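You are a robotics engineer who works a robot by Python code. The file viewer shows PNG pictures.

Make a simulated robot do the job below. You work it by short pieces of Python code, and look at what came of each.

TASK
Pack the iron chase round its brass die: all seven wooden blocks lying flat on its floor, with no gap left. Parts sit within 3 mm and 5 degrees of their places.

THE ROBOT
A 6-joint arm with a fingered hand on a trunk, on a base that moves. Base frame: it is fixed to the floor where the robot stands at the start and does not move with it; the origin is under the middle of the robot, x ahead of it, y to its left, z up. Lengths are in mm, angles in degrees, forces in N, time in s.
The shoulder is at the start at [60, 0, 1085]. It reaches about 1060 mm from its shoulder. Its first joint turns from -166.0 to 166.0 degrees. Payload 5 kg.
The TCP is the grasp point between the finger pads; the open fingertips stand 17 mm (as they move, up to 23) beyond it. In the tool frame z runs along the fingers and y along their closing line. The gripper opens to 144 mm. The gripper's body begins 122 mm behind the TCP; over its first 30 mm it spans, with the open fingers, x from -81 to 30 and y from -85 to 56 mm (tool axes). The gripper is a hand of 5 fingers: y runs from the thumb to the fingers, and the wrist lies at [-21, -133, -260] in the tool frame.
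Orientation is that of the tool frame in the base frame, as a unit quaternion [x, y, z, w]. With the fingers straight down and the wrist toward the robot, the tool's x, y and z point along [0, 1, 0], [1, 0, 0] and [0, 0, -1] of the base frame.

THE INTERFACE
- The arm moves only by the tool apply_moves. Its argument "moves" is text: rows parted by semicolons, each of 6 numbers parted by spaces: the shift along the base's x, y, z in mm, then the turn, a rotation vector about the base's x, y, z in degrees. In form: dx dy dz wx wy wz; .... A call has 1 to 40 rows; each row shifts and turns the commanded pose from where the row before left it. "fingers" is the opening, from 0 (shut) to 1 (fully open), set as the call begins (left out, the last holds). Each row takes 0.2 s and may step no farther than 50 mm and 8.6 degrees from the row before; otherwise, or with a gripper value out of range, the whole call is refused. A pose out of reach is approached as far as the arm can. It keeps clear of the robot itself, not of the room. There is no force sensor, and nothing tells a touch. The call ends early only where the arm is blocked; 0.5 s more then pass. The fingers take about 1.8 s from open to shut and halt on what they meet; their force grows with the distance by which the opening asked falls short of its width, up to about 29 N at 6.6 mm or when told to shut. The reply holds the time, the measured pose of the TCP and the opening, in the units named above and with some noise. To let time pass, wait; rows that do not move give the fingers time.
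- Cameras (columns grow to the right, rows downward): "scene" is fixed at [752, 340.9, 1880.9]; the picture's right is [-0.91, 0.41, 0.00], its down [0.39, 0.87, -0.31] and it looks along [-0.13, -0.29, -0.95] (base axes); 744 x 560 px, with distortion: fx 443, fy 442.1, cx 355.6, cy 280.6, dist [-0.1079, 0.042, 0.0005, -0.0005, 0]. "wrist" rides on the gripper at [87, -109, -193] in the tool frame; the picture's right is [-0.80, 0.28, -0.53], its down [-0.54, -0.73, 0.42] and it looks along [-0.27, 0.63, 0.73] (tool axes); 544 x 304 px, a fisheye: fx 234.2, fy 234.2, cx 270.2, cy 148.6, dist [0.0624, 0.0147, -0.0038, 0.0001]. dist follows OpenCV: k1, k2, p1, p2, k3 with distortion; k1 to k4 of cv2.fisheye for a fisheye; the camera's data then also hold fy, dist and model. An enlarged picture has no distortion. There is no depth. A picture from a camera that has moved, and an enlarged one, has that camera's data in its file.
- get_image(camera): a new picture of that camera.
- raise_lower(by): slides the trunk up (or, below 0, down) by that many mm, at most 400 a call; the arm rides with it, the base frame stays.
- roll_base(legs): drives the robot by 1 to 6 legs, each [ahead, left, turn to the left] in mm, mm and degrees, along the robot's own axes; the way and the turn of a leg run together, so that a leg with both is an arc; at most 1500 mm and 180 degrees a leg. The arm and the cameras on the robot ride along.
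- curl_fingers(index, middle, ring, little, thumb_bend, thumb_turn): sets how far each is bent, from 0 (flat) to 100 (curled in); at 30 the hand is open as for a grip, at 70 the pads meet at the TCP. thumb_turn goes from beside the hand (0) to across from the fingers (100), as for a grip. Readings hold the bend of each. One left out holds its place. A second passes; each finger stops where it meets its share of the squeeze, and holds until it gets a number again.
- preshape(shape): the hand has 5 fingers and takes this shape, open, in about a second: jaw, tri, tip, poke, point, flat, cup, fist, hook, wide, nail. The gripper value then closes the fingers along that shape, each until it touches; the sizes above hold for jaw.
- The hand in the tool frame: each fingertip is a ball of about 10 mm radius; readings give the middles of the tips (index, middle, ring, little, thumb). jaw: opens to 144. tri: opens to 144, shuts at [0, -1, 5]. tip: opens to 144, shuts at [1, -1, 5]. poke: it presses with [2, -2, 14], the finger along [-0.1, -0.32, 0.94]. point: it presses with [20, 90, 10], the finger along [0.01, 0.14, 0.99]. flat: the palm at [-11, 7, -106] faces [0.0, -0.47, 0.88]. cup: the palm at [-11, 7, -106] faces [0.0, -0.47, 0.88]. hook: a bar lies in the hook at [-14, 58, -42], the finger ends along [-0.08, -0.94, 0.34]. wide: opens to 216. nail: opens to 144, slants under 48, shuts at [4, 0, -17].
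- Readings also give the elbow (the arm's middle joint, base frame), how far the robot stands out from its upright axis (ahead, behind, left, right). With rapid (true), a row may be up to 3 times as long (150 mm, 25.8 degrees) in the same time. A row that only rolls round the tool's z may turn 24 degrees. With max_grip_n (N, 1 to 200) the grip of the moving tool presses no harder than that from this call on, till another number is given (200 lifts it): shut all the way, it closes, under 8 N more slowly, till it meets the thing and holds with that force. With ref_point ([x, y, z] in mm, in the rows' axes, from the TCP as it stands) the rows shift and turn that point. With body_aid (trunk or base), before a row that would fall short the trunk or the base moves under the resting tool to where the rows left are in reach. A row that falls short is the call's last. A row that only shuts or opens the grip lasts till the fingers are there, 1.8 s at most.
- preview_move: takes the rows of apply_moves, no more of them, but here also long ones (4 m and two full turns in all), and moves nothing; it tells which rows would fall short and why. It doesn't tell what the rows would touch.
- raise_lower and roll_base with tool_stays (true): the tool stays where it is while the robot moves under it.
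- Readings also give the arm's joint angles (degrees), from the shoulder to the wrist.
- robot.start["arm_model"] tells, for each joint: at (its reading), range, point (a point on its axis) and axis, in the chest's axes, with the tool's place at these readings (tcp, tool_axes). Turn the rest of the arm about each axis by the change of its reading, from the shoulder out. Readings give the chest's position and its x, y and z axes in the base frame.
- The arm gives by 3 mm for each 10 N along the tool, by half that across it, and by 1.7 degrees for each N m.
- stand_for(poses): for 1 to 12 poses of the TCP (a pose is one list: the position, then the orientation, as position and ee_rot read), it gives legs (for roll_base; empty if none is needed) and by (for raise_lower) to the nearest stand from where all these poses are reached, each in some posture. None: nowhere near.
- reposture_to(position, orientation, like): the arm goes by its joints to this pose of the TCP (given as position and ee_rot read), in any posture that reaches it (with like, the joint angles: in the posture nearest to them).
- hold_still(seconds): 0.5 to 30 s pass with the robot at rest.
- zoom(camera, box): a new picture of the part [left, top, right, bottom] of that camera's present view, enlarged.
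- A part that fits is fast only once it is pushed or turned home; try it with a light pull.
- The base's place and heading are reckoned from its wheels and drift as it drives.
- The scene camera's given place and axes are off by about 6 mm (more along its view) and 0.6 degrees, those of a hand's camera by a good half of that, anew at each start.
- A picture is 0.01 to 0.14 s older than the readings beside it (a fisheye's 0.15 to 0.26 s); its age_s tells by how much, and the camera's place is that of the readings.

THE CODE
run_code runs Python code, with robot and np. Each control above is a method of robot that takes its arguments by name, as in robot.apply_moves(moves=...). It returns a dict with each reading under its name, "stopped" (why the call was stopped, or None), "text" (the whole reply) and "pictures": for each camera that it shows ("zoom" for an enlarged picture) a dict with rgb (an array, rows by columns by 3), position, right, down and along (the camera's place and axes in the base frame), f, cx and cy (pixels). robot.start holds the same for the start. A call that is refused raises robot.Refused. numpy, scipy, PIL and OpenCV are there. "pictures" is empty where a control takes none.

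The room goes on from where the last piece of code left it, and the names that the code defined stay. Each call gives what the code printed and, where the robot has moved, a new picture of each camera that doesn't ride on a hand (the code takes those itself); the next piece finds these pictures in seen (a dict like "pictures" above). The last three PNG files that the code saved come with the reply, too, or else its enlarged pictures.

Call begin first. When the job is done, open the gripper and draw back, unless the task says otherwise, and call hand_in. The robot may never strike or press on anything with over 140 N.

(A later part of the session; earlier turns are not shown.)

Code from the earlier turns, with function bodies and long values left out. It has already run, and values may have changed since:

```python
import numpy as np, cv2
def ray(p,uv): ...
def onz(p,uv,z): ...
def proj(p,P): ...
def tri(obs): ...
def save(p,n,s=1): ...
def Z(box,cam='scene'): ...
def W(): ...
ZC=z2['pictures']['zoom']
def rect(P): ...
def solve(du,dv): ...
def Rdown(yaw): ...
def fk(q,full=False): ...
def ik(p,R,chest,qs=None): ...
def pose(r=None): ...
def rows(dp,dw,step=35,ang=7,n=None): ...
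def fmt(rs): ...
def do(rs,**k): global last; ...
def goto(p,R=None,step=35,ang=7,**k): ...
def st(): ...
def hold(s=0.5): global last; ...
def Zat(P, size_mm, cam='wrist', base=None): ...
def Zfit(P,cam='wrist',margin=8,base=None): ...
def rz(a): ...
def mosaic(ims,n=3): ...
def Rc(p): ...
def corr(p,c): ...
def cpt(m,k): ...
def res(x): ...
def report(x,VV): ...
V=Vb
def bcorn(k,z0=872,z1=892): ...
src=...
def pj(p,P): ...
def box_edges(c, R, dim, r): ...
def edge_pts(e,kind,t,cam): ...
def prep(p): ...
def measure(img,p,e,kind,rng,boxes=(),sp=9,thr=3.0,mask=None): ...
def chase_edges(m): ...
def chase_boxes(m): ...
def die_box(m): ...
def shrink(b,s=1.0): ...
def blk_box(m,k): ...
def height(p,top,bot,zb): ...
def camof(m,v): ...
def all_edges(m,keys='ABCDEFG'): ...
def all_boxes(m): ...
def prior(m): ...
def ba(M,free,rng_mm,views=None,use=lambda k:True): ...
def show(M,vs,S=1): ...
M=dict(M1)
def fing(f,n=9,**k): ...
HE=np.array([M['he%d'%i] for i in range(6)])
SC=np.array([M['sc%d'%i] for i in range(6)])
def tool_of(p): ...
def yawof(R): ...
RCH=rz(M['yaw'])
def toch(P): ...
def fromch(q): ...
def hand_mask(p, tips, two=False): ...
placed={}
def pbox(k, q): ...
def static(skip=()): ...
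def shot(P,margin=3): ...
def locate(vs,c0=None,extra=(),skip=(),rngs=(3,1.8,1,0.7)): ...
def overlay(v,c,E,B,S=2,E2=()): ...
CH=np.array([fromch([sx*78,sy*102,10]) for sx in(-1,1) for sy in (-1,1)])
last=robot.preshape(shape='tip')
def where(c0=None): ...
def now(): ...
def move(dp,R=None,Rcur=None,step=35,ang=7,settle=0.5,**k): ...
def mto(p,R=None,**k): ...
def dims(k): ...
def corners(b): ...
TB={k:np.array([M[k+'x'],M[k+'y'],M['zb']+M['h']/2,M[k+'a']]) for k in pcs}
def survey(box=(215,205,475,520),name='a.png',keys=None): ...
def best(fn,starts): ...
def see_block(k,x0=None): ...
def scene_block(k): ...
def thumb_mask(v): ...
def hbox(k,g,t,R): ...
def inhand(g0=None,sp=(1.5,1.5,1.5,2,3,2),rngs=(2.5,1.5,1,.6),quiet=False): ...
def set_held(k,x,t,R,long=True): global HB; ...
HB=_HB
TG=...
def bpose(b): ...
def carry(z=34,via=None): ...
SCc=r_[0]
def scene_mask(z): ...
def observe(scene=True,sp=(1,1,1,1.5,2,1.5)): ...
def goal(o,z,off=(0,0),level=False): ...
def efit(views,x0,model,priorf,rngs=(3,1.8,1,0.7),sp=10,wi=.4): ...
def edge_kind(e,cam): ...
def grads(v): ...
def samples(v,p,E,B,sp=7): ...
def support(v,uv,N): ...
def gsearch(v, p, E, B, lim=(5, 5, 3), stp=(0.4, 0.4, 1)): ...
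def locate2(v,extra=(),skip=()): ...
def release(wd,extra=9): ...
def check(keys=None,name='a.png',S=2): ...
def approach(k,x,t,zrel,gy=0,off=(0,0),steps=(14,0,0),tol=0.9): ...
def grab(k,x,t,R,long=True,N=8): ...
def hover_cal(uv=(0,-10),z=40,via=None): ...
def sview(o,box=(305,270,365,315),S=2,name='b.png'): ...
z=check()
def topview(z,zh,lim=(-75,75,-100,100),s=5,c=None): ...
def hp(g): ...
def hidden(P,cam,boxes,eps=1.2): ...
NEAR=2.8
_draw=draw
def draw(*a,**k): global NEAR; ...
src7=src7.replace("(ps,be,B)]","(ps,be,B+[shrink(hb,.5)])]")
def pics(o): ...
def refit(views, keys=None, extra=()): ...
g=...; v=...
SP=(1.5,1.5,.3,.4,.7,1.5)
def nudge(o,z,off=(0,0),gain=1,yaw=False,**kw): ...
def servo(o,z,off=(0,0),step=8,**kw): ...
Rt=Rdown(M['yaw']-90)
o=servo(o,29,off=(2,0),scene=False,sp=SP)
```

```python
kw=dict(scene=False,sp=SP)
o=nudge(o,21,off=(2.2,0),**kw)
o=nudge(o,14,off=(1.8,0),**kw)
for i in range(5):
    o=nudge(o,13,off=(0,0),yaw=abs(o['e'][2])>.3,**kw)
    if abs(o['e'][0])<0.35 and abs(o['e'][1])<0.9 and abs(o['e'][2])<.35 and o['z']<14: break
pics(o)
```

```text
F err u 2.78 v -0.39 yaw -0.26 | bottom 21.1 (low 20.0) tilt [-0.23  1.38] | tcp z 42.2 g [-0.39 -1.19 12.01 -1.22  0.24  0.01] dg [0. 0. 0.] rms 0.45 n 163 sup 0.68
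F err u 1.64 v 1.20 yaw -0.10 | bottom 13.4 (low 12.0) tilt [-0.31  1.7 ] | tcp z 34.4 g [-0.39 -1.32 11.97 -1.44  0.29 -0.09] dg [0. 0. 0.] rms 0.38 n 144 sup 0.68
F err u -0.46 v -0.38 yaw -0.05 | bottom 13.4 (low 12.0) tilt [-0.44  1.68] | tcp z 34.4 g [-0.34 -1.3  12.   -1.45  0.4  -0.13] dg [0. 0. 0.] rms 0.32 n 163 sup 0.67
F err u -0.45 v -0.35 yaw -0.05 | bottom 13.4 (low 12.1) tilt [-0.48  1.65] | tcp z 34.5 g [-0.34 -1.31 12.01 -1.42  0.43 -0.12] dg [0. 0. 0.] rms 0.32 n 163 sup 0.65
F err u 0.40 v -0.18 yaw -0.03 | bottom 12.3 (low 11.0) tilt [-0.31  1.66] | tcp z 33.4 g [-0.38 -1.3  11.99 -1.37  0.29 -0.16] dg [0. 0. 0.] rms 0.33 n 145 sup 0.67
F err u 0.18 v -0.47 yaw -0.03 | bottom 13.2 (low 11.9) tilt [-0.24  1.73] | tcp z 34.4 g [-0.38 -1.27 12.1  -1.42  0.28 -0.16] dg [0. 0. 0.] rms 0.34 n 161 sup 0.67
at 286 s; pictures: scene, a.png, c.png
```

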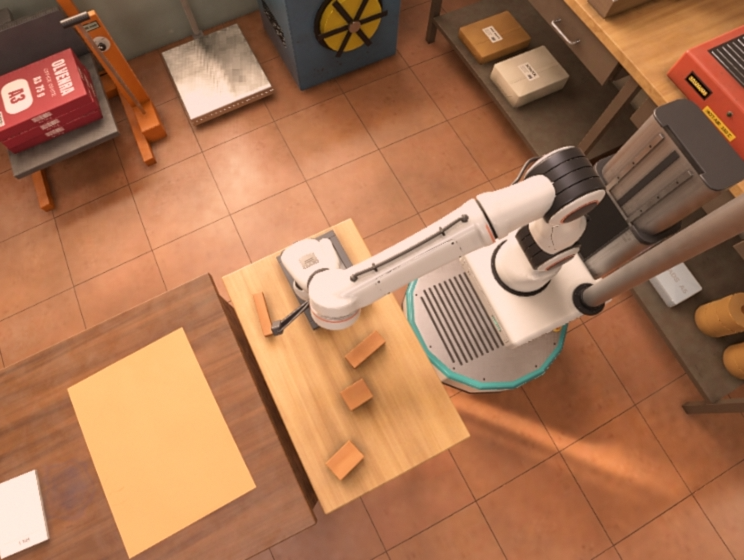

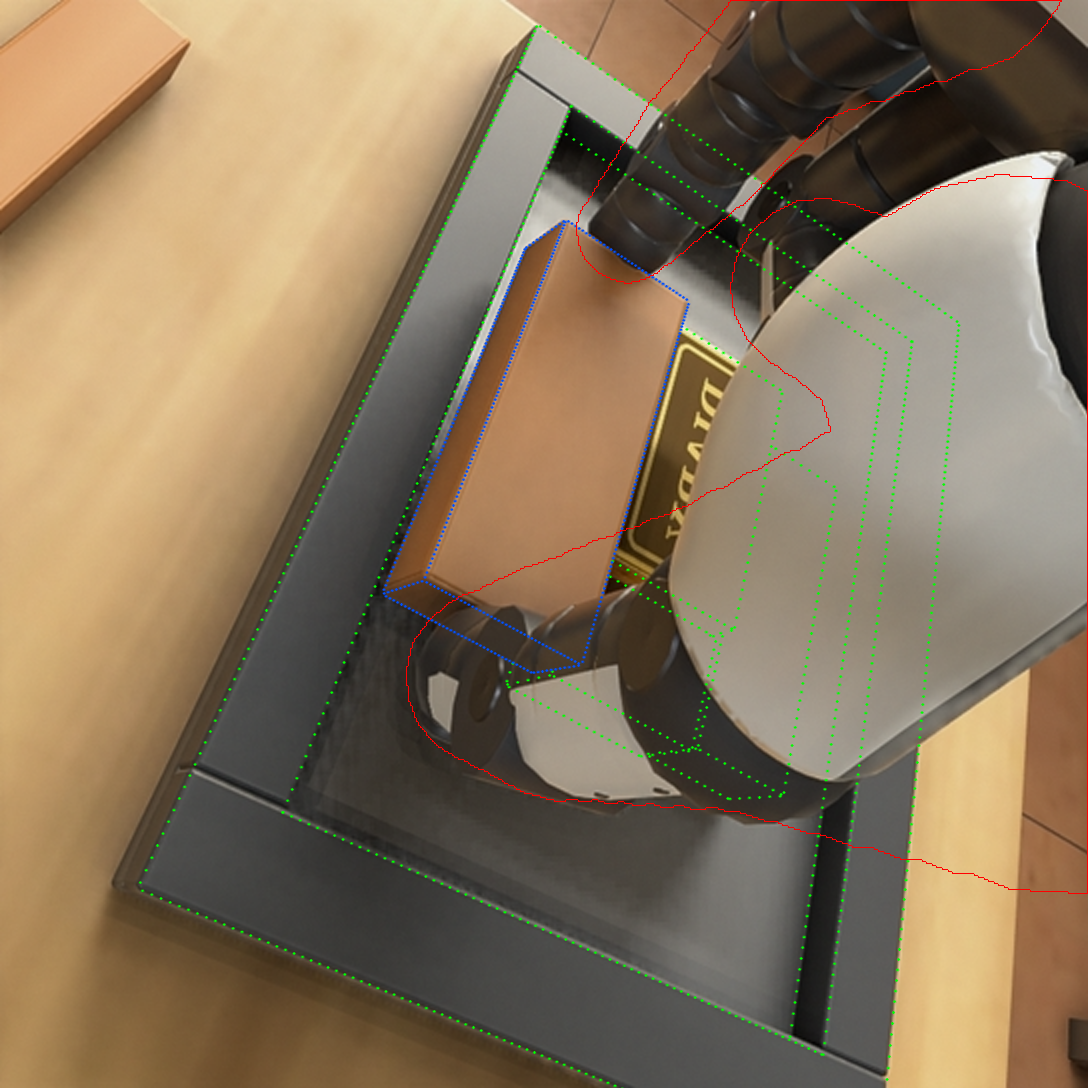

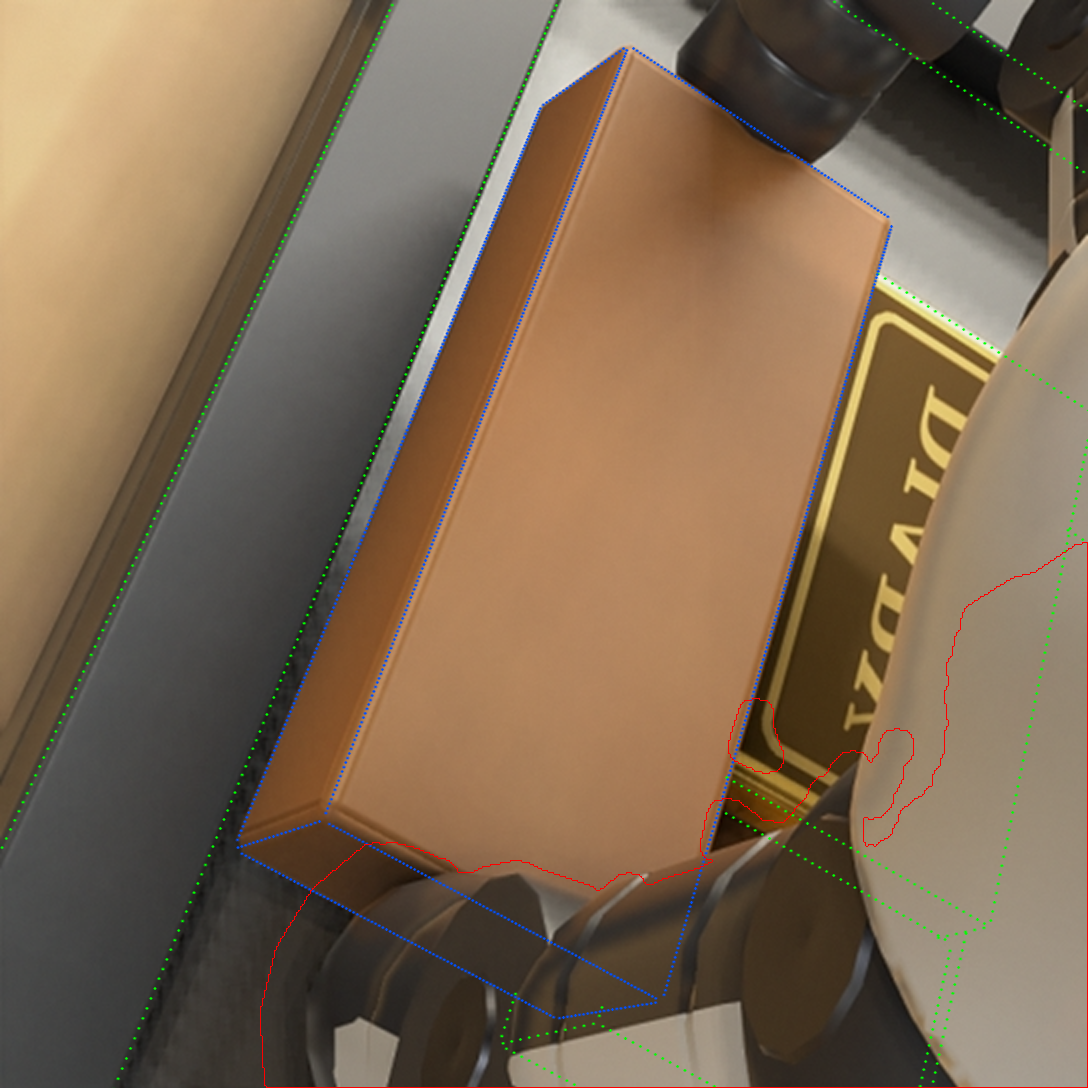

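```python
def sink(o,zs,off=(0,0),tolg=0.9,**kw):
    for z_ in zs:
        g0=HB['g'].copy();o=nudge(o,z_,off=off,**kw)
        if abs(HB['g'][2]-g0[2])>tolg or np.abs(HB['g'][3:5]-g0[3:5]).max()>1.5 or o['z']-z_>2:
            print('!! possible contact');break
    return o
o=sink(o,[10.5,8,5,2.5,1.3],off=(-.1,0),**kw);pics(o)
```

```text
F err u 0.20 v 0.45 yaw -0.13 | bottom 10.9 (low 9.6) tilt [-0.29  1.68] | tcp z 32.0 g [-0.39 -1.32 11.99 -1.44  0.28 -0.09] dg [0. 0. 0.] rms 0.36 n 146 sup 0.67
F err u 0.14 v -0.52 yaw 0.07 | bottom 8.4 (low 7.1) tilt [-0.24  1.66] | tcp z 29.4 g [-0.44 -1.3  12.   -1.38  0.29 -0.26] dg [0. 0. 0.] rms 0.36 n 145 sup 0.67
F err u -0.47 v 0.10 yaw 0.01 | bottom 5.0 (low 3.7) tilt [-0.24  1.62] | tcp z 26.0 g [-0.26 -1.18 11.95 -1.37  0.24 -0.14] dg [0. 0. 0.] rms 0.32 n 144 sup 0.69
F err u -0.27 v -0.50 yaw 0.55 | bottom 3.4 (low 2.1) tilt [0.28 1.72] | tcp z 25.0 g [-0.97 -0.82 12.49 -1.31 -0.48 -0.74] dg [0. 0. 0.] rms 0.36 n 132 sup 0.68
F err u -0.70 v 0.37 yaw 0.33 | bottom 0.0 (low -1.2) tilt [-0.39  1.47] | tcp z 21.3 g [-0.6  -0.89 12.27 -1.28  0.34 -0.5 ] dg [0. 0. 0.] rms 0.32 n 141 sup 0.69
at 297 s; pictures: scene, a.png, c.png
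```

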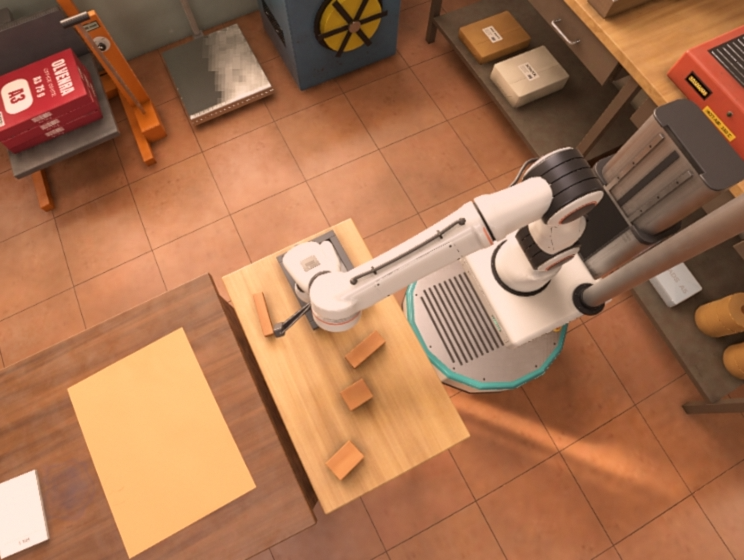

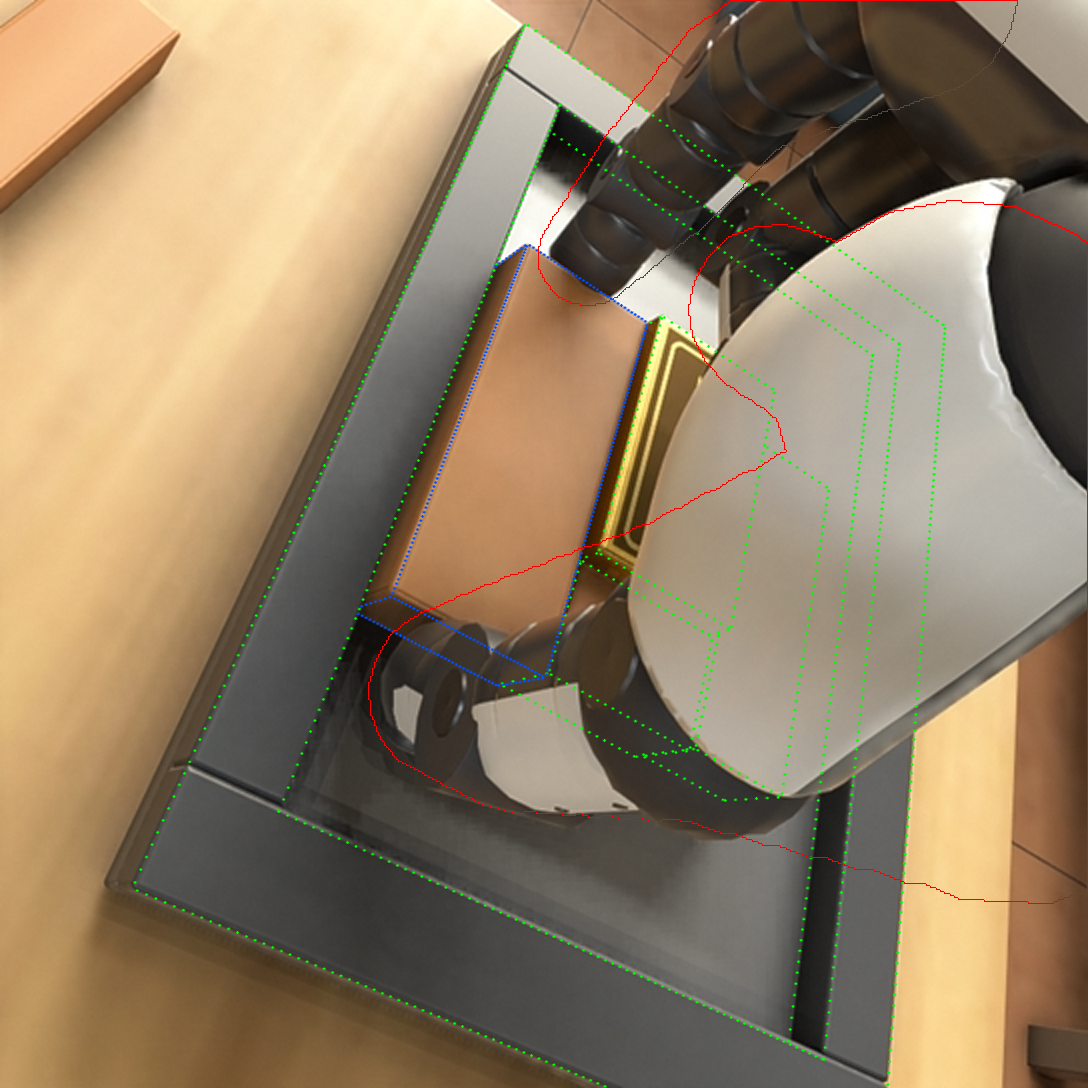

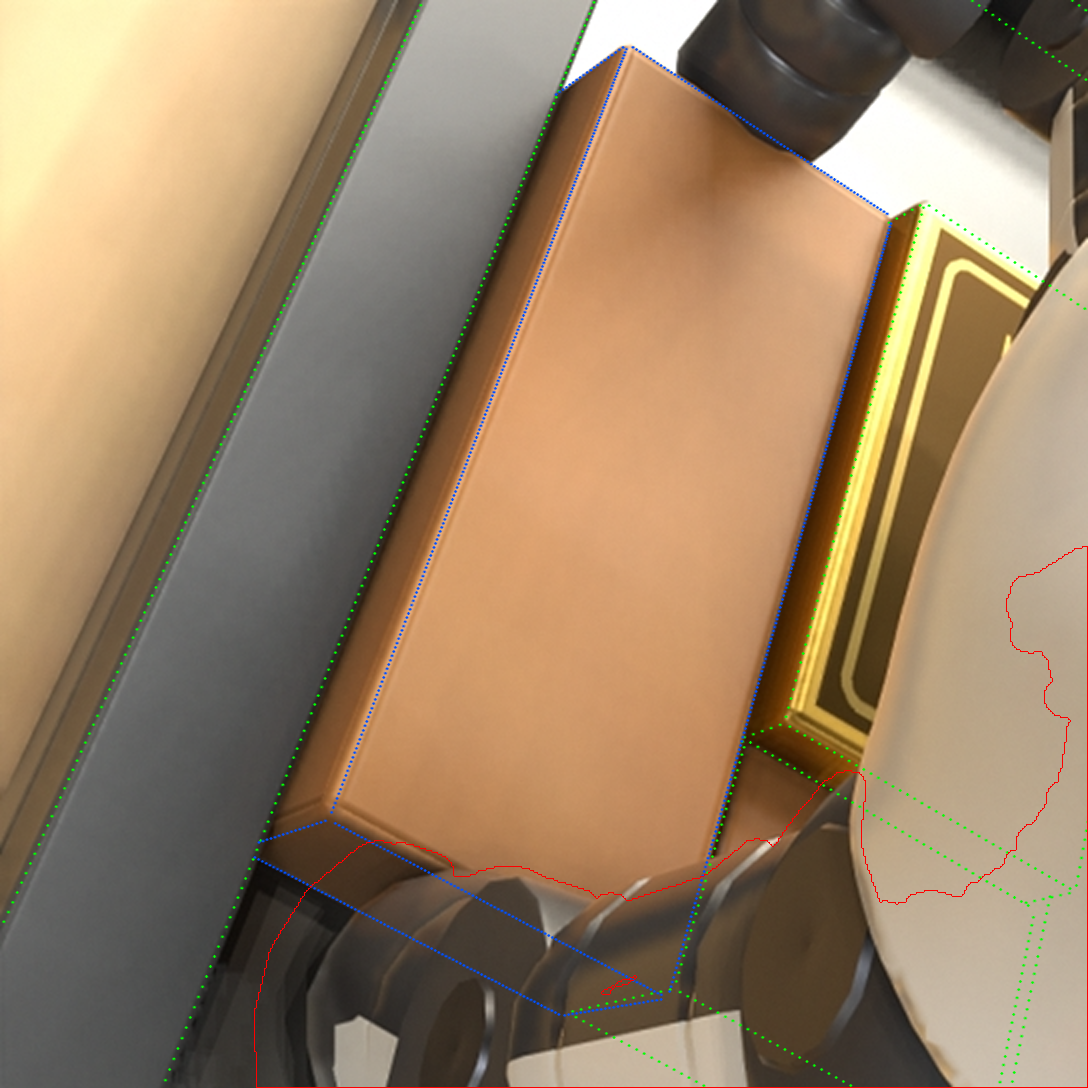

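```python
release(82.3)
move([0,0,70],step=8)
placed['F']=np.array(TG['F'])+o['e']
def check(name='a.png',wrist=False):
    z=Z([266,232,390,326]);z['cam']='scene';vs=[(z,corr(z,SC+SCc))]
    refit(vs)
    E,B=static();a=topview(z,18.1,(-82,82,-105,105),6)
    for k,q in placed.items():
        cs=toch(corners(pbox(k,q)))[[1,3,7,5]]
        for u,v_,_ in cs: cv2.drawMarker(a,(int(round((105-v_)*6)),int(round((82-u)*6))),(0,255,0),cv2.MARKER_CROSS,7,1)
    save(a,name);return z
def wcheck(uv=(0,0),yaw=0,zz=105,name='b.png',mv=True):
    if mv:
        R=Rdown(M['yaw']+yaw);mto(fromch([uv[0],uv[1],zz])-R[:,0]*65+R[:,1]*10,R)
    v=shot(CH);c,sd,rms,n=locate2(v);p=corr(v,HE+c);refit([(v,p)]);c,sd,rms,n=locate2(v);p=corr(v,HE+c)
    save(overlay(v,c,*static()),name);return v,p
fing((94+20)/144,5)
mto(fromch([0,-40,105]),Rdown(-20))
vw,pw=wcheck()
z=check()
```

```text
released 91.6 [0.0, 55.2, 6.5] [-0.1, -56.5, 3.8]
E [ 6.4  35.33  0.25] vs target [ 0.4  -0.47  0.25] sd [2.   0.14 0.8 ] rms 0.22 n 8
B [-24.35  11.43  88.95] vs target [-0.75 -0.57 -1.05] sd [0.11 0.13 0.31] rms 0.26 n 35
F [41.7   7.02 89.49] vs target [-0.1   1.02 -0.51] sd [0.17 0.16 0.39] rms 0.62 n 23
E [ 6.4  35.57 -0.08] vs target [ 0.4  -0.23 -0.08] sd [2.   0.11 0.62] rms 0.18 n 19
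B [-23.94  11.25  89.14] vs target [-0.34 -0.75 -0.86] sd [0.11 0.12 0.31] rms 0.64 n 34
F [42.45  7.19 89.33] vs target [ 0.65  1.19 -0.67] sd [0.11 0.11 0.25] rms 0.68 n 46
at 309 s; pictures: scene, b.png, a.png
```

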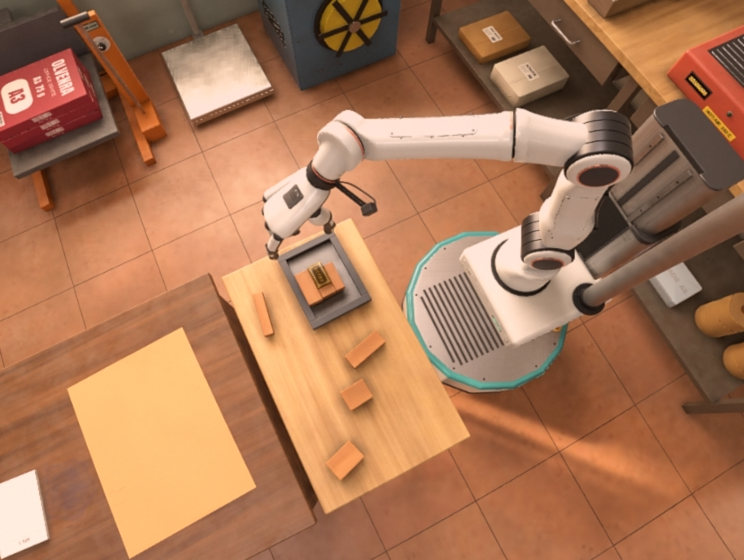

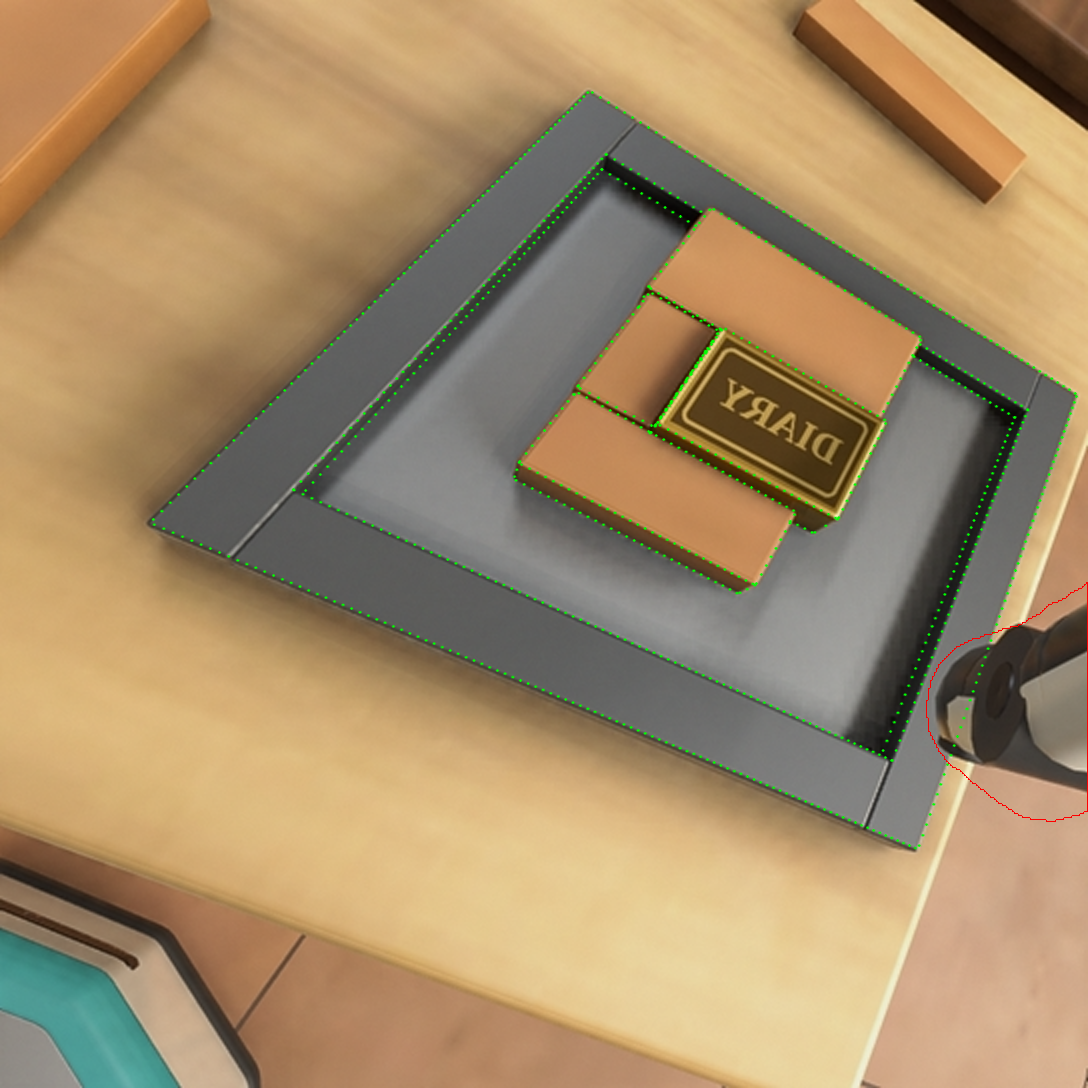

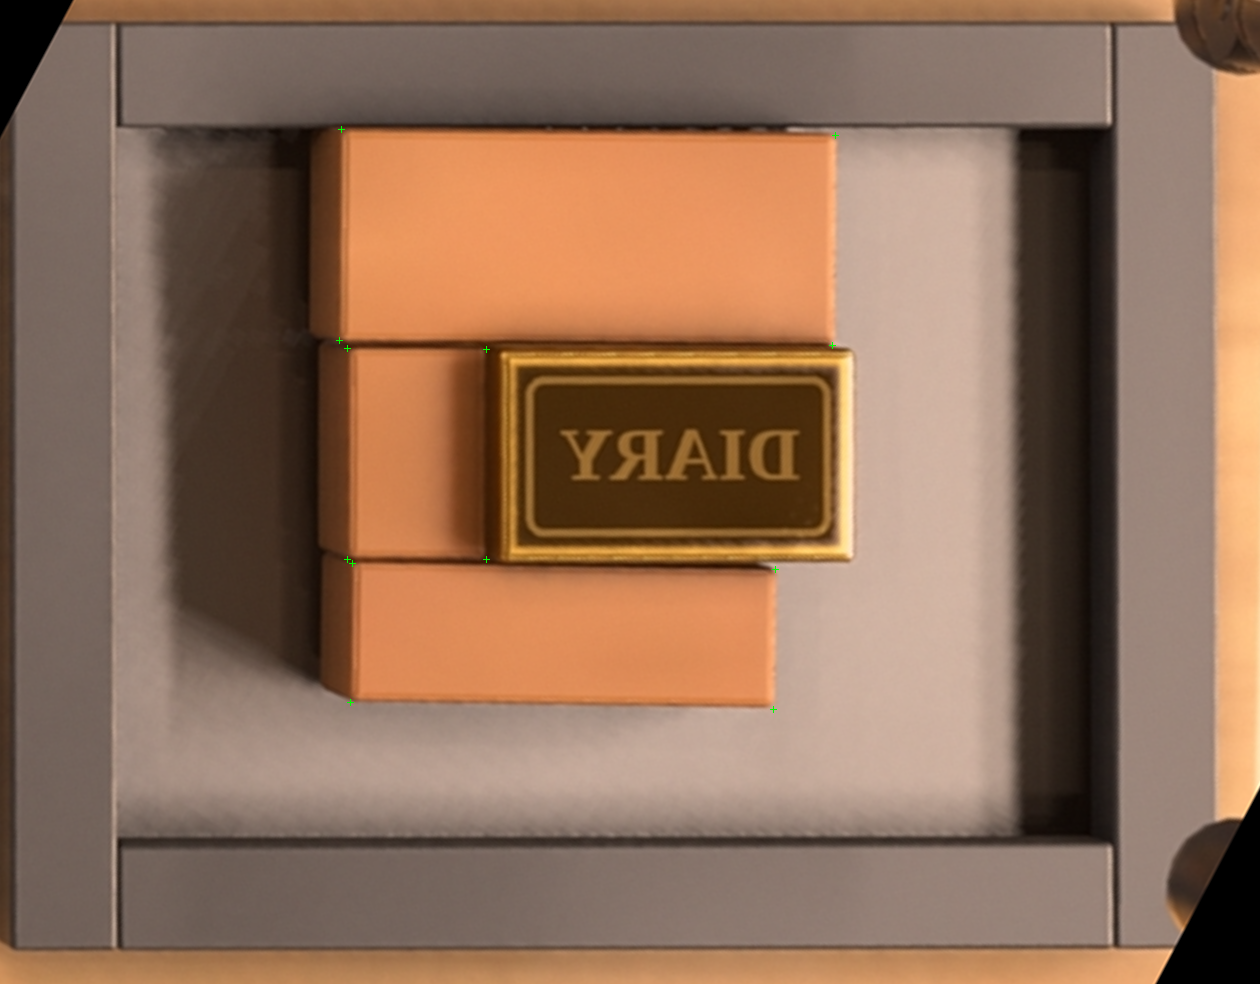

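```python
placed['F']=np.array([42.1,7.1,89.4]);placed['B']=np.array([-24.1,11.35,89.05]);placed['E']=np.array([6.4,35.5,0])
TG['C']=(12.1,65.5,0)
mto([690,120,975],Rdown(10),settle=0)
mto(TB['C'][:3]+[0,0,60],Rdown(TB['C'][3]));st()
x,t,R,v=see_block('C')
x,t,R,v=approach('C',x,t,11.8,steps=(30,15,4,0,0))
grab('C',x,t,R)
```

```text
pos [678.6 202.3 929.9] yaw 16.58 z [-0.0028, -0.0004, -1.0] w 113.5 q [1.6, -11.1, 0.0, 122.2, 8.6, 40.5, -41.0]
block C [676.89 200.47 871.64  16.67] sd [0.15 0.09 0.32 0.12] rms 0.31 n 151 | in tool [-1.02 -1.6  58.22] dyaw 0.09
block C [676.   199.45 869.18  16.64] sd [0.16 0.09 0.31 0.12] rms 0.25 n 151 | in tool [-0.61 -0.3  41.12] dyaw 0.13
block C [675.49 199.96 869.82  16.77] sd [0.16 0.09 0.29 0.12] rms 0.28 n 147 | in tool [-0.87 -0.75 27.06] dyaw -0.32
block C [677.35 200.22 869.62  16.89] sd [0.16 0.09 0.28 0.12] rms 0.29 n 147 | in tool [ 0.11  0.57 16.95] dyaw 0.27
block C [676.5  201.7  869.69  16.78] sd [0.16 0.09 0.27 0.12] rms 0.28 n 149 | in tool [ 0.3   0.25 11.39] dyaw 0.32
held [ 0.3   0.25 11.39 -0.31 -0.09 -0.32]
width 89.9 [0.2, 55.2, 5.2] [0.5, -56.0, 4.4]
inhand [ 0.14  0.95 11.72 -0.77  0.2  -0.19] sd [0.2  0.24 0.47 0.36 0.5  0.17] rms 0.33 n 149 w 89.9
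inhand [-0.06  1.24 12.46 -1.51  0.27 -0.43] sd [0.18 0.21 0.42 0.36 0.54 0.17] rms 0.30 n 150 w 89.9
at 324 s; pictures: scene, a.png
```

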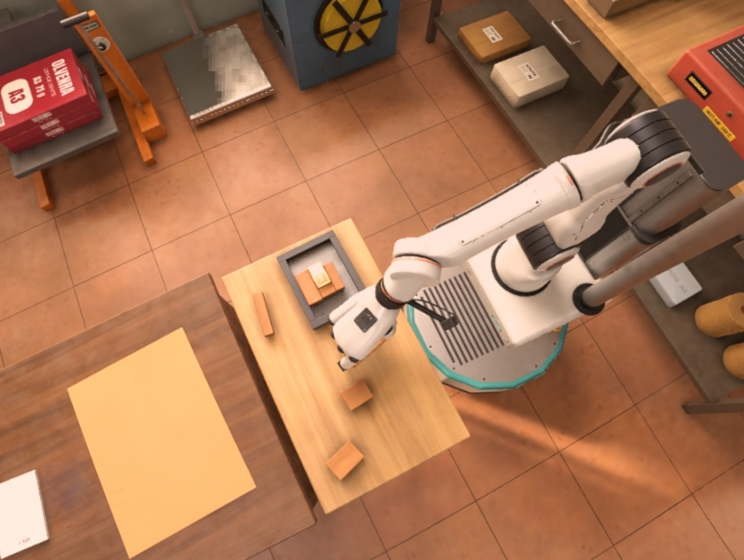

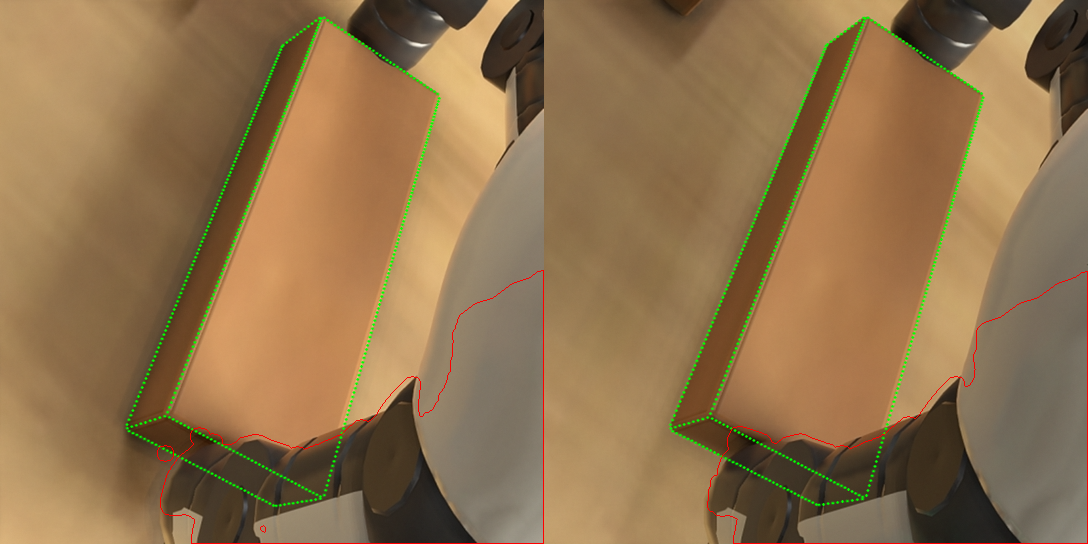

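```python
def edge1d(prof,i0,w=6):
    g=np.linalg.norm(np.gradient(prof,axis=0),axis=1);i0=int(round(i0));i=i0-w+np.argmax(g[i0-w:i0+w+1]);a,b,c=g[i-1:i+2];return i+0.5*(a-c)/(a-2*b+c)
for nm,zz in(('ZC',ZC),('z',z)):
    a=topview(zz,10.1,(-85,85,-108,108),8).astype(float)
    pu=a[:,8*(108+45):8*(108+70)].mean(1);pv=a[8*(85+40):8*(85+55)].mean(0)
    print(nm,'u',[round(85-edge1d(pu,(85-u)*8,8)/8,2) for u in(77.6,60.3,-60.3,-77.6)],'v',[round(108-edge1d(pv,(108-u)*8,8)/8,2) for u in(101.3,84.1,-84.1,-101.3)])
    a=topview(zz,23.2,(-85,85,-108,108),8).astype(float)
    pu=a[:,8*(108+26):8*(108+33)].mean(1);pv=a[8*(85-18):8*(85+6)].mean(0)
    print('  die u',[round(85-edge1d(pu,(85-u)*8,6)/8,2) for u in(23.6,-11.4)],'v',[round(108-edge1d(pv,(108-u)*8,6)/8,2) for u in(23.5,-35.4)])
print(M['a']/2,M['b']/2,M['wall'])
a=topview(z,10.1,(-85,85,-108,108),8);im=a.copy()
for u in(77.6,60.34,-60.34,-77.6): im[int(round((85-u)*8)),::6]=(0,255,0)
for u in(101.34,84.09,-84.09,-101.34): im[::6,int(round((108-u)*8))]=(0,255,0)
save(im,'a.png')
```

```text
ZC u [np.float64(77.68), np.float64(60.55), np.float64(-60.09), np.float64(-77.49)] v [np.float64(100.67), np.float64(84.43), np.float64(-84.75), np.float64(-100.95)]
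  die u [np.float64(23.8), np.float64(-11.22)] v [np.float64(22.98), np.float64(-35.26)]
z u [np.float64(77.73), np.float64(60.55), np.float64(-60.15), np.float64(-77.48)] v [np.float64(100.65), np.float64(84.47), np.float64(-84.66), np.float64(-100.77)]
  die u [np.float64(23.77), np.float64(-11.13)] v [np.float64(22.96), np.float64(-35.25)]
60.341144840074705 84.09081764786995 17.250900244870433
at 324 s; pictures: a.png
```

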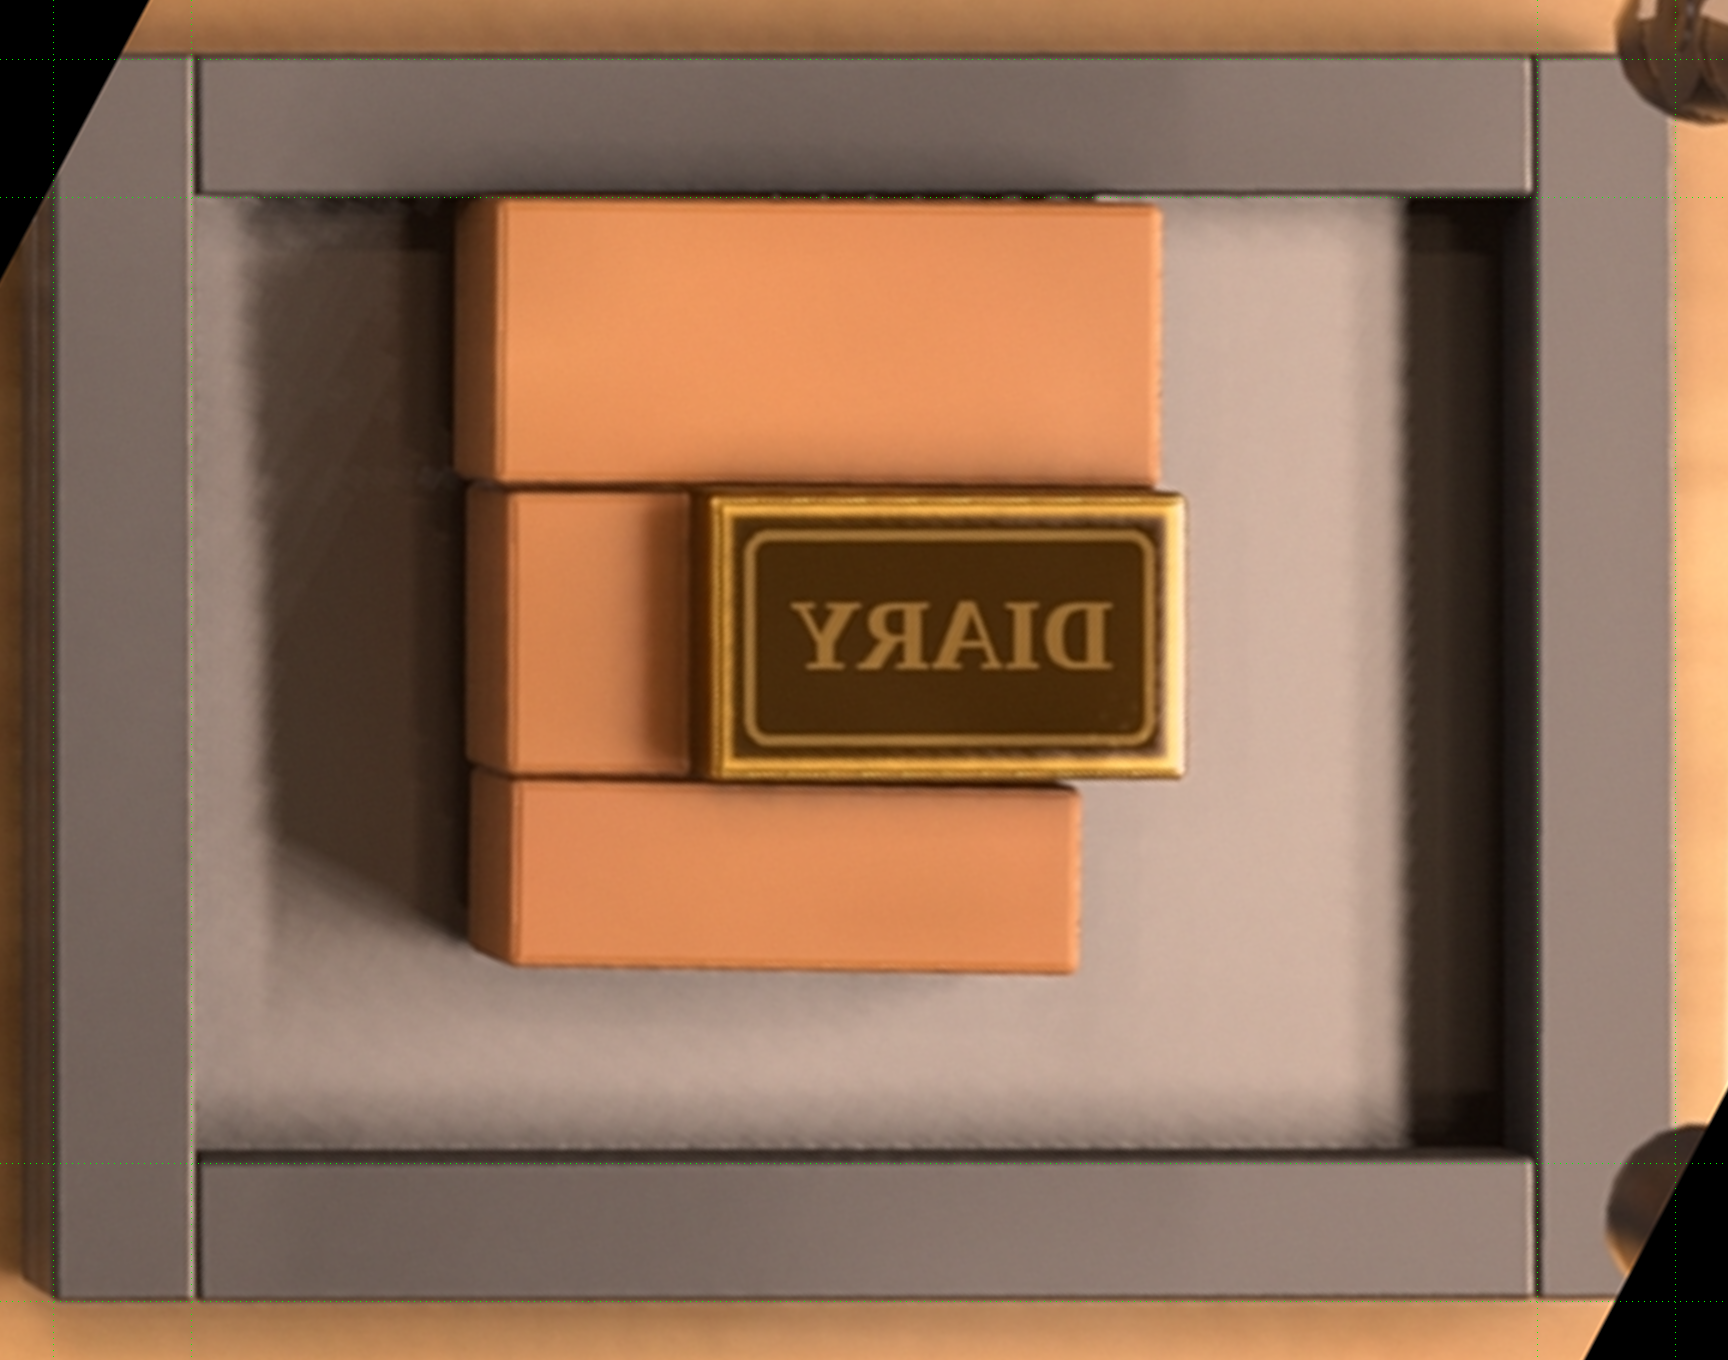

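```python
exec(src[src.index('def chase_edges'):src.index('def chase_boxes')].replace('r=0.5','r=0.9'))
M.update(a=120.25,b=167.35,wall=17.55)
# shift the scene camera so that it reads 0.3 mm less in u
SCc=SCc.copy();SCc[:3]+=(-0.3*RCH[:,0])@Rc(ZC)
_pl=dict(placed);placed.clear()
for vn in ('v0','v1','v2','v3','v4','t0','t1'):
    v=V[vn];c0=np.array([M[vn+'_%d'%i] for i in range(6)])
    def mod(x):
        m=dict(M);m.update(a=x[6],b=x[7],wall=x[8]);return [(corr(v,HE+x[:6]),list(chase_edges(m).values())+box_edges(*die_box(m),.9),chase_boxes(m)+[shrink(die_box(m))])]
    r_=efit([v],np.r_[c0,M['a'],M['b'],M['wall']],mod,lambda x:np.r_[(x[:6]-c0)/[.5,.5,.3,.1,.1,.1],(x[6:]-[M['a'],M['b'],M['wall']])/1],rngs=(1,.8));print(vn,r_[0][6:],r_[1][6:],round(r_[2],2))
placed.update(_pl)
HB['anchor']=np.array([0.1,0.5,11.3,-0.5,0.1,-0.3]);SP=(1.5,1.5,.25,.25,.5,1.5)
HB['g']=HB['anchor'].copy()
TG['C']=(11.9,65.3,0)
t,R=now();move([0,0,945-t[2]],step=15,settle=0)
Rt=Rdown(M['yaw']);P=fromch([12,68,0]);P[2]=945;mto(P,Rt,step=25,ang=6)
mto(fromch([12,68,36+9])-Rt@HB['g'][:3],Rt,step=12,settle=1.5)
o=observe(sp=SP);o=observe(scene=False,sp=SP);o=observe(sp=(1.5,1.5,1.5,1,1,1.5));pics(o)
```

```text
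v0 [120.49 167.83  17.52] [0.23 0.3  0.14] 0.33
v1 [120.5  167.86  17.75] [0.22 0.29 0.13] 0.43
v2 [121.   167.69  17.21] [0.21 0.24 0.1 ] 0.38
v3 [120.5  167.82  17.38] [0.22 0.23 0.1 ] 0.36
v4 [121.25 168.11  17.24] [0.25 0.25 0.11] 0.47
t0 [121.01 167.7   17.53] [0.26 0.28 0.13] 0.32
t1 [120.34 167.48  17.65] [0.26 0.32 0.15] 0.34
C err u -0.24 v 1.13 yaw 0.76 | bottom 34.8 (low 34.1) tilt [-0.88 -0.01] | tcp z 55.4 g [-0.23  0.95 11.51 -0.6  -0.06 -0.67] dg [-0.06  0.22  0.23] rms 0.44 n 176 sup 0.68
C err u -0.62 v 1.17 yaw 0.82 | bottom 35.1 (low 34.3) tilt [-0.93 -0.03] | tcp z 55.4 g [-0.16  0.72 11.29 -0.63 -0.06 -0.69] dg [0. 0. 0.] rms 0.44 n 176 sup 0.67
C err u -0.11 v 0.97 yaw 0.95 | bottom 34.4 (low 33.3) tilt [-1.35 -0.02] | tcp z 55.5 g [-0.42  1.14 12.03 -1.06 -0.06 -0.83] dg [-0.12  0.3   0.45] rms 0.44 n 176 sup 0.67
at 329 s; pictures: scene, a.png, c.png, b.png
```

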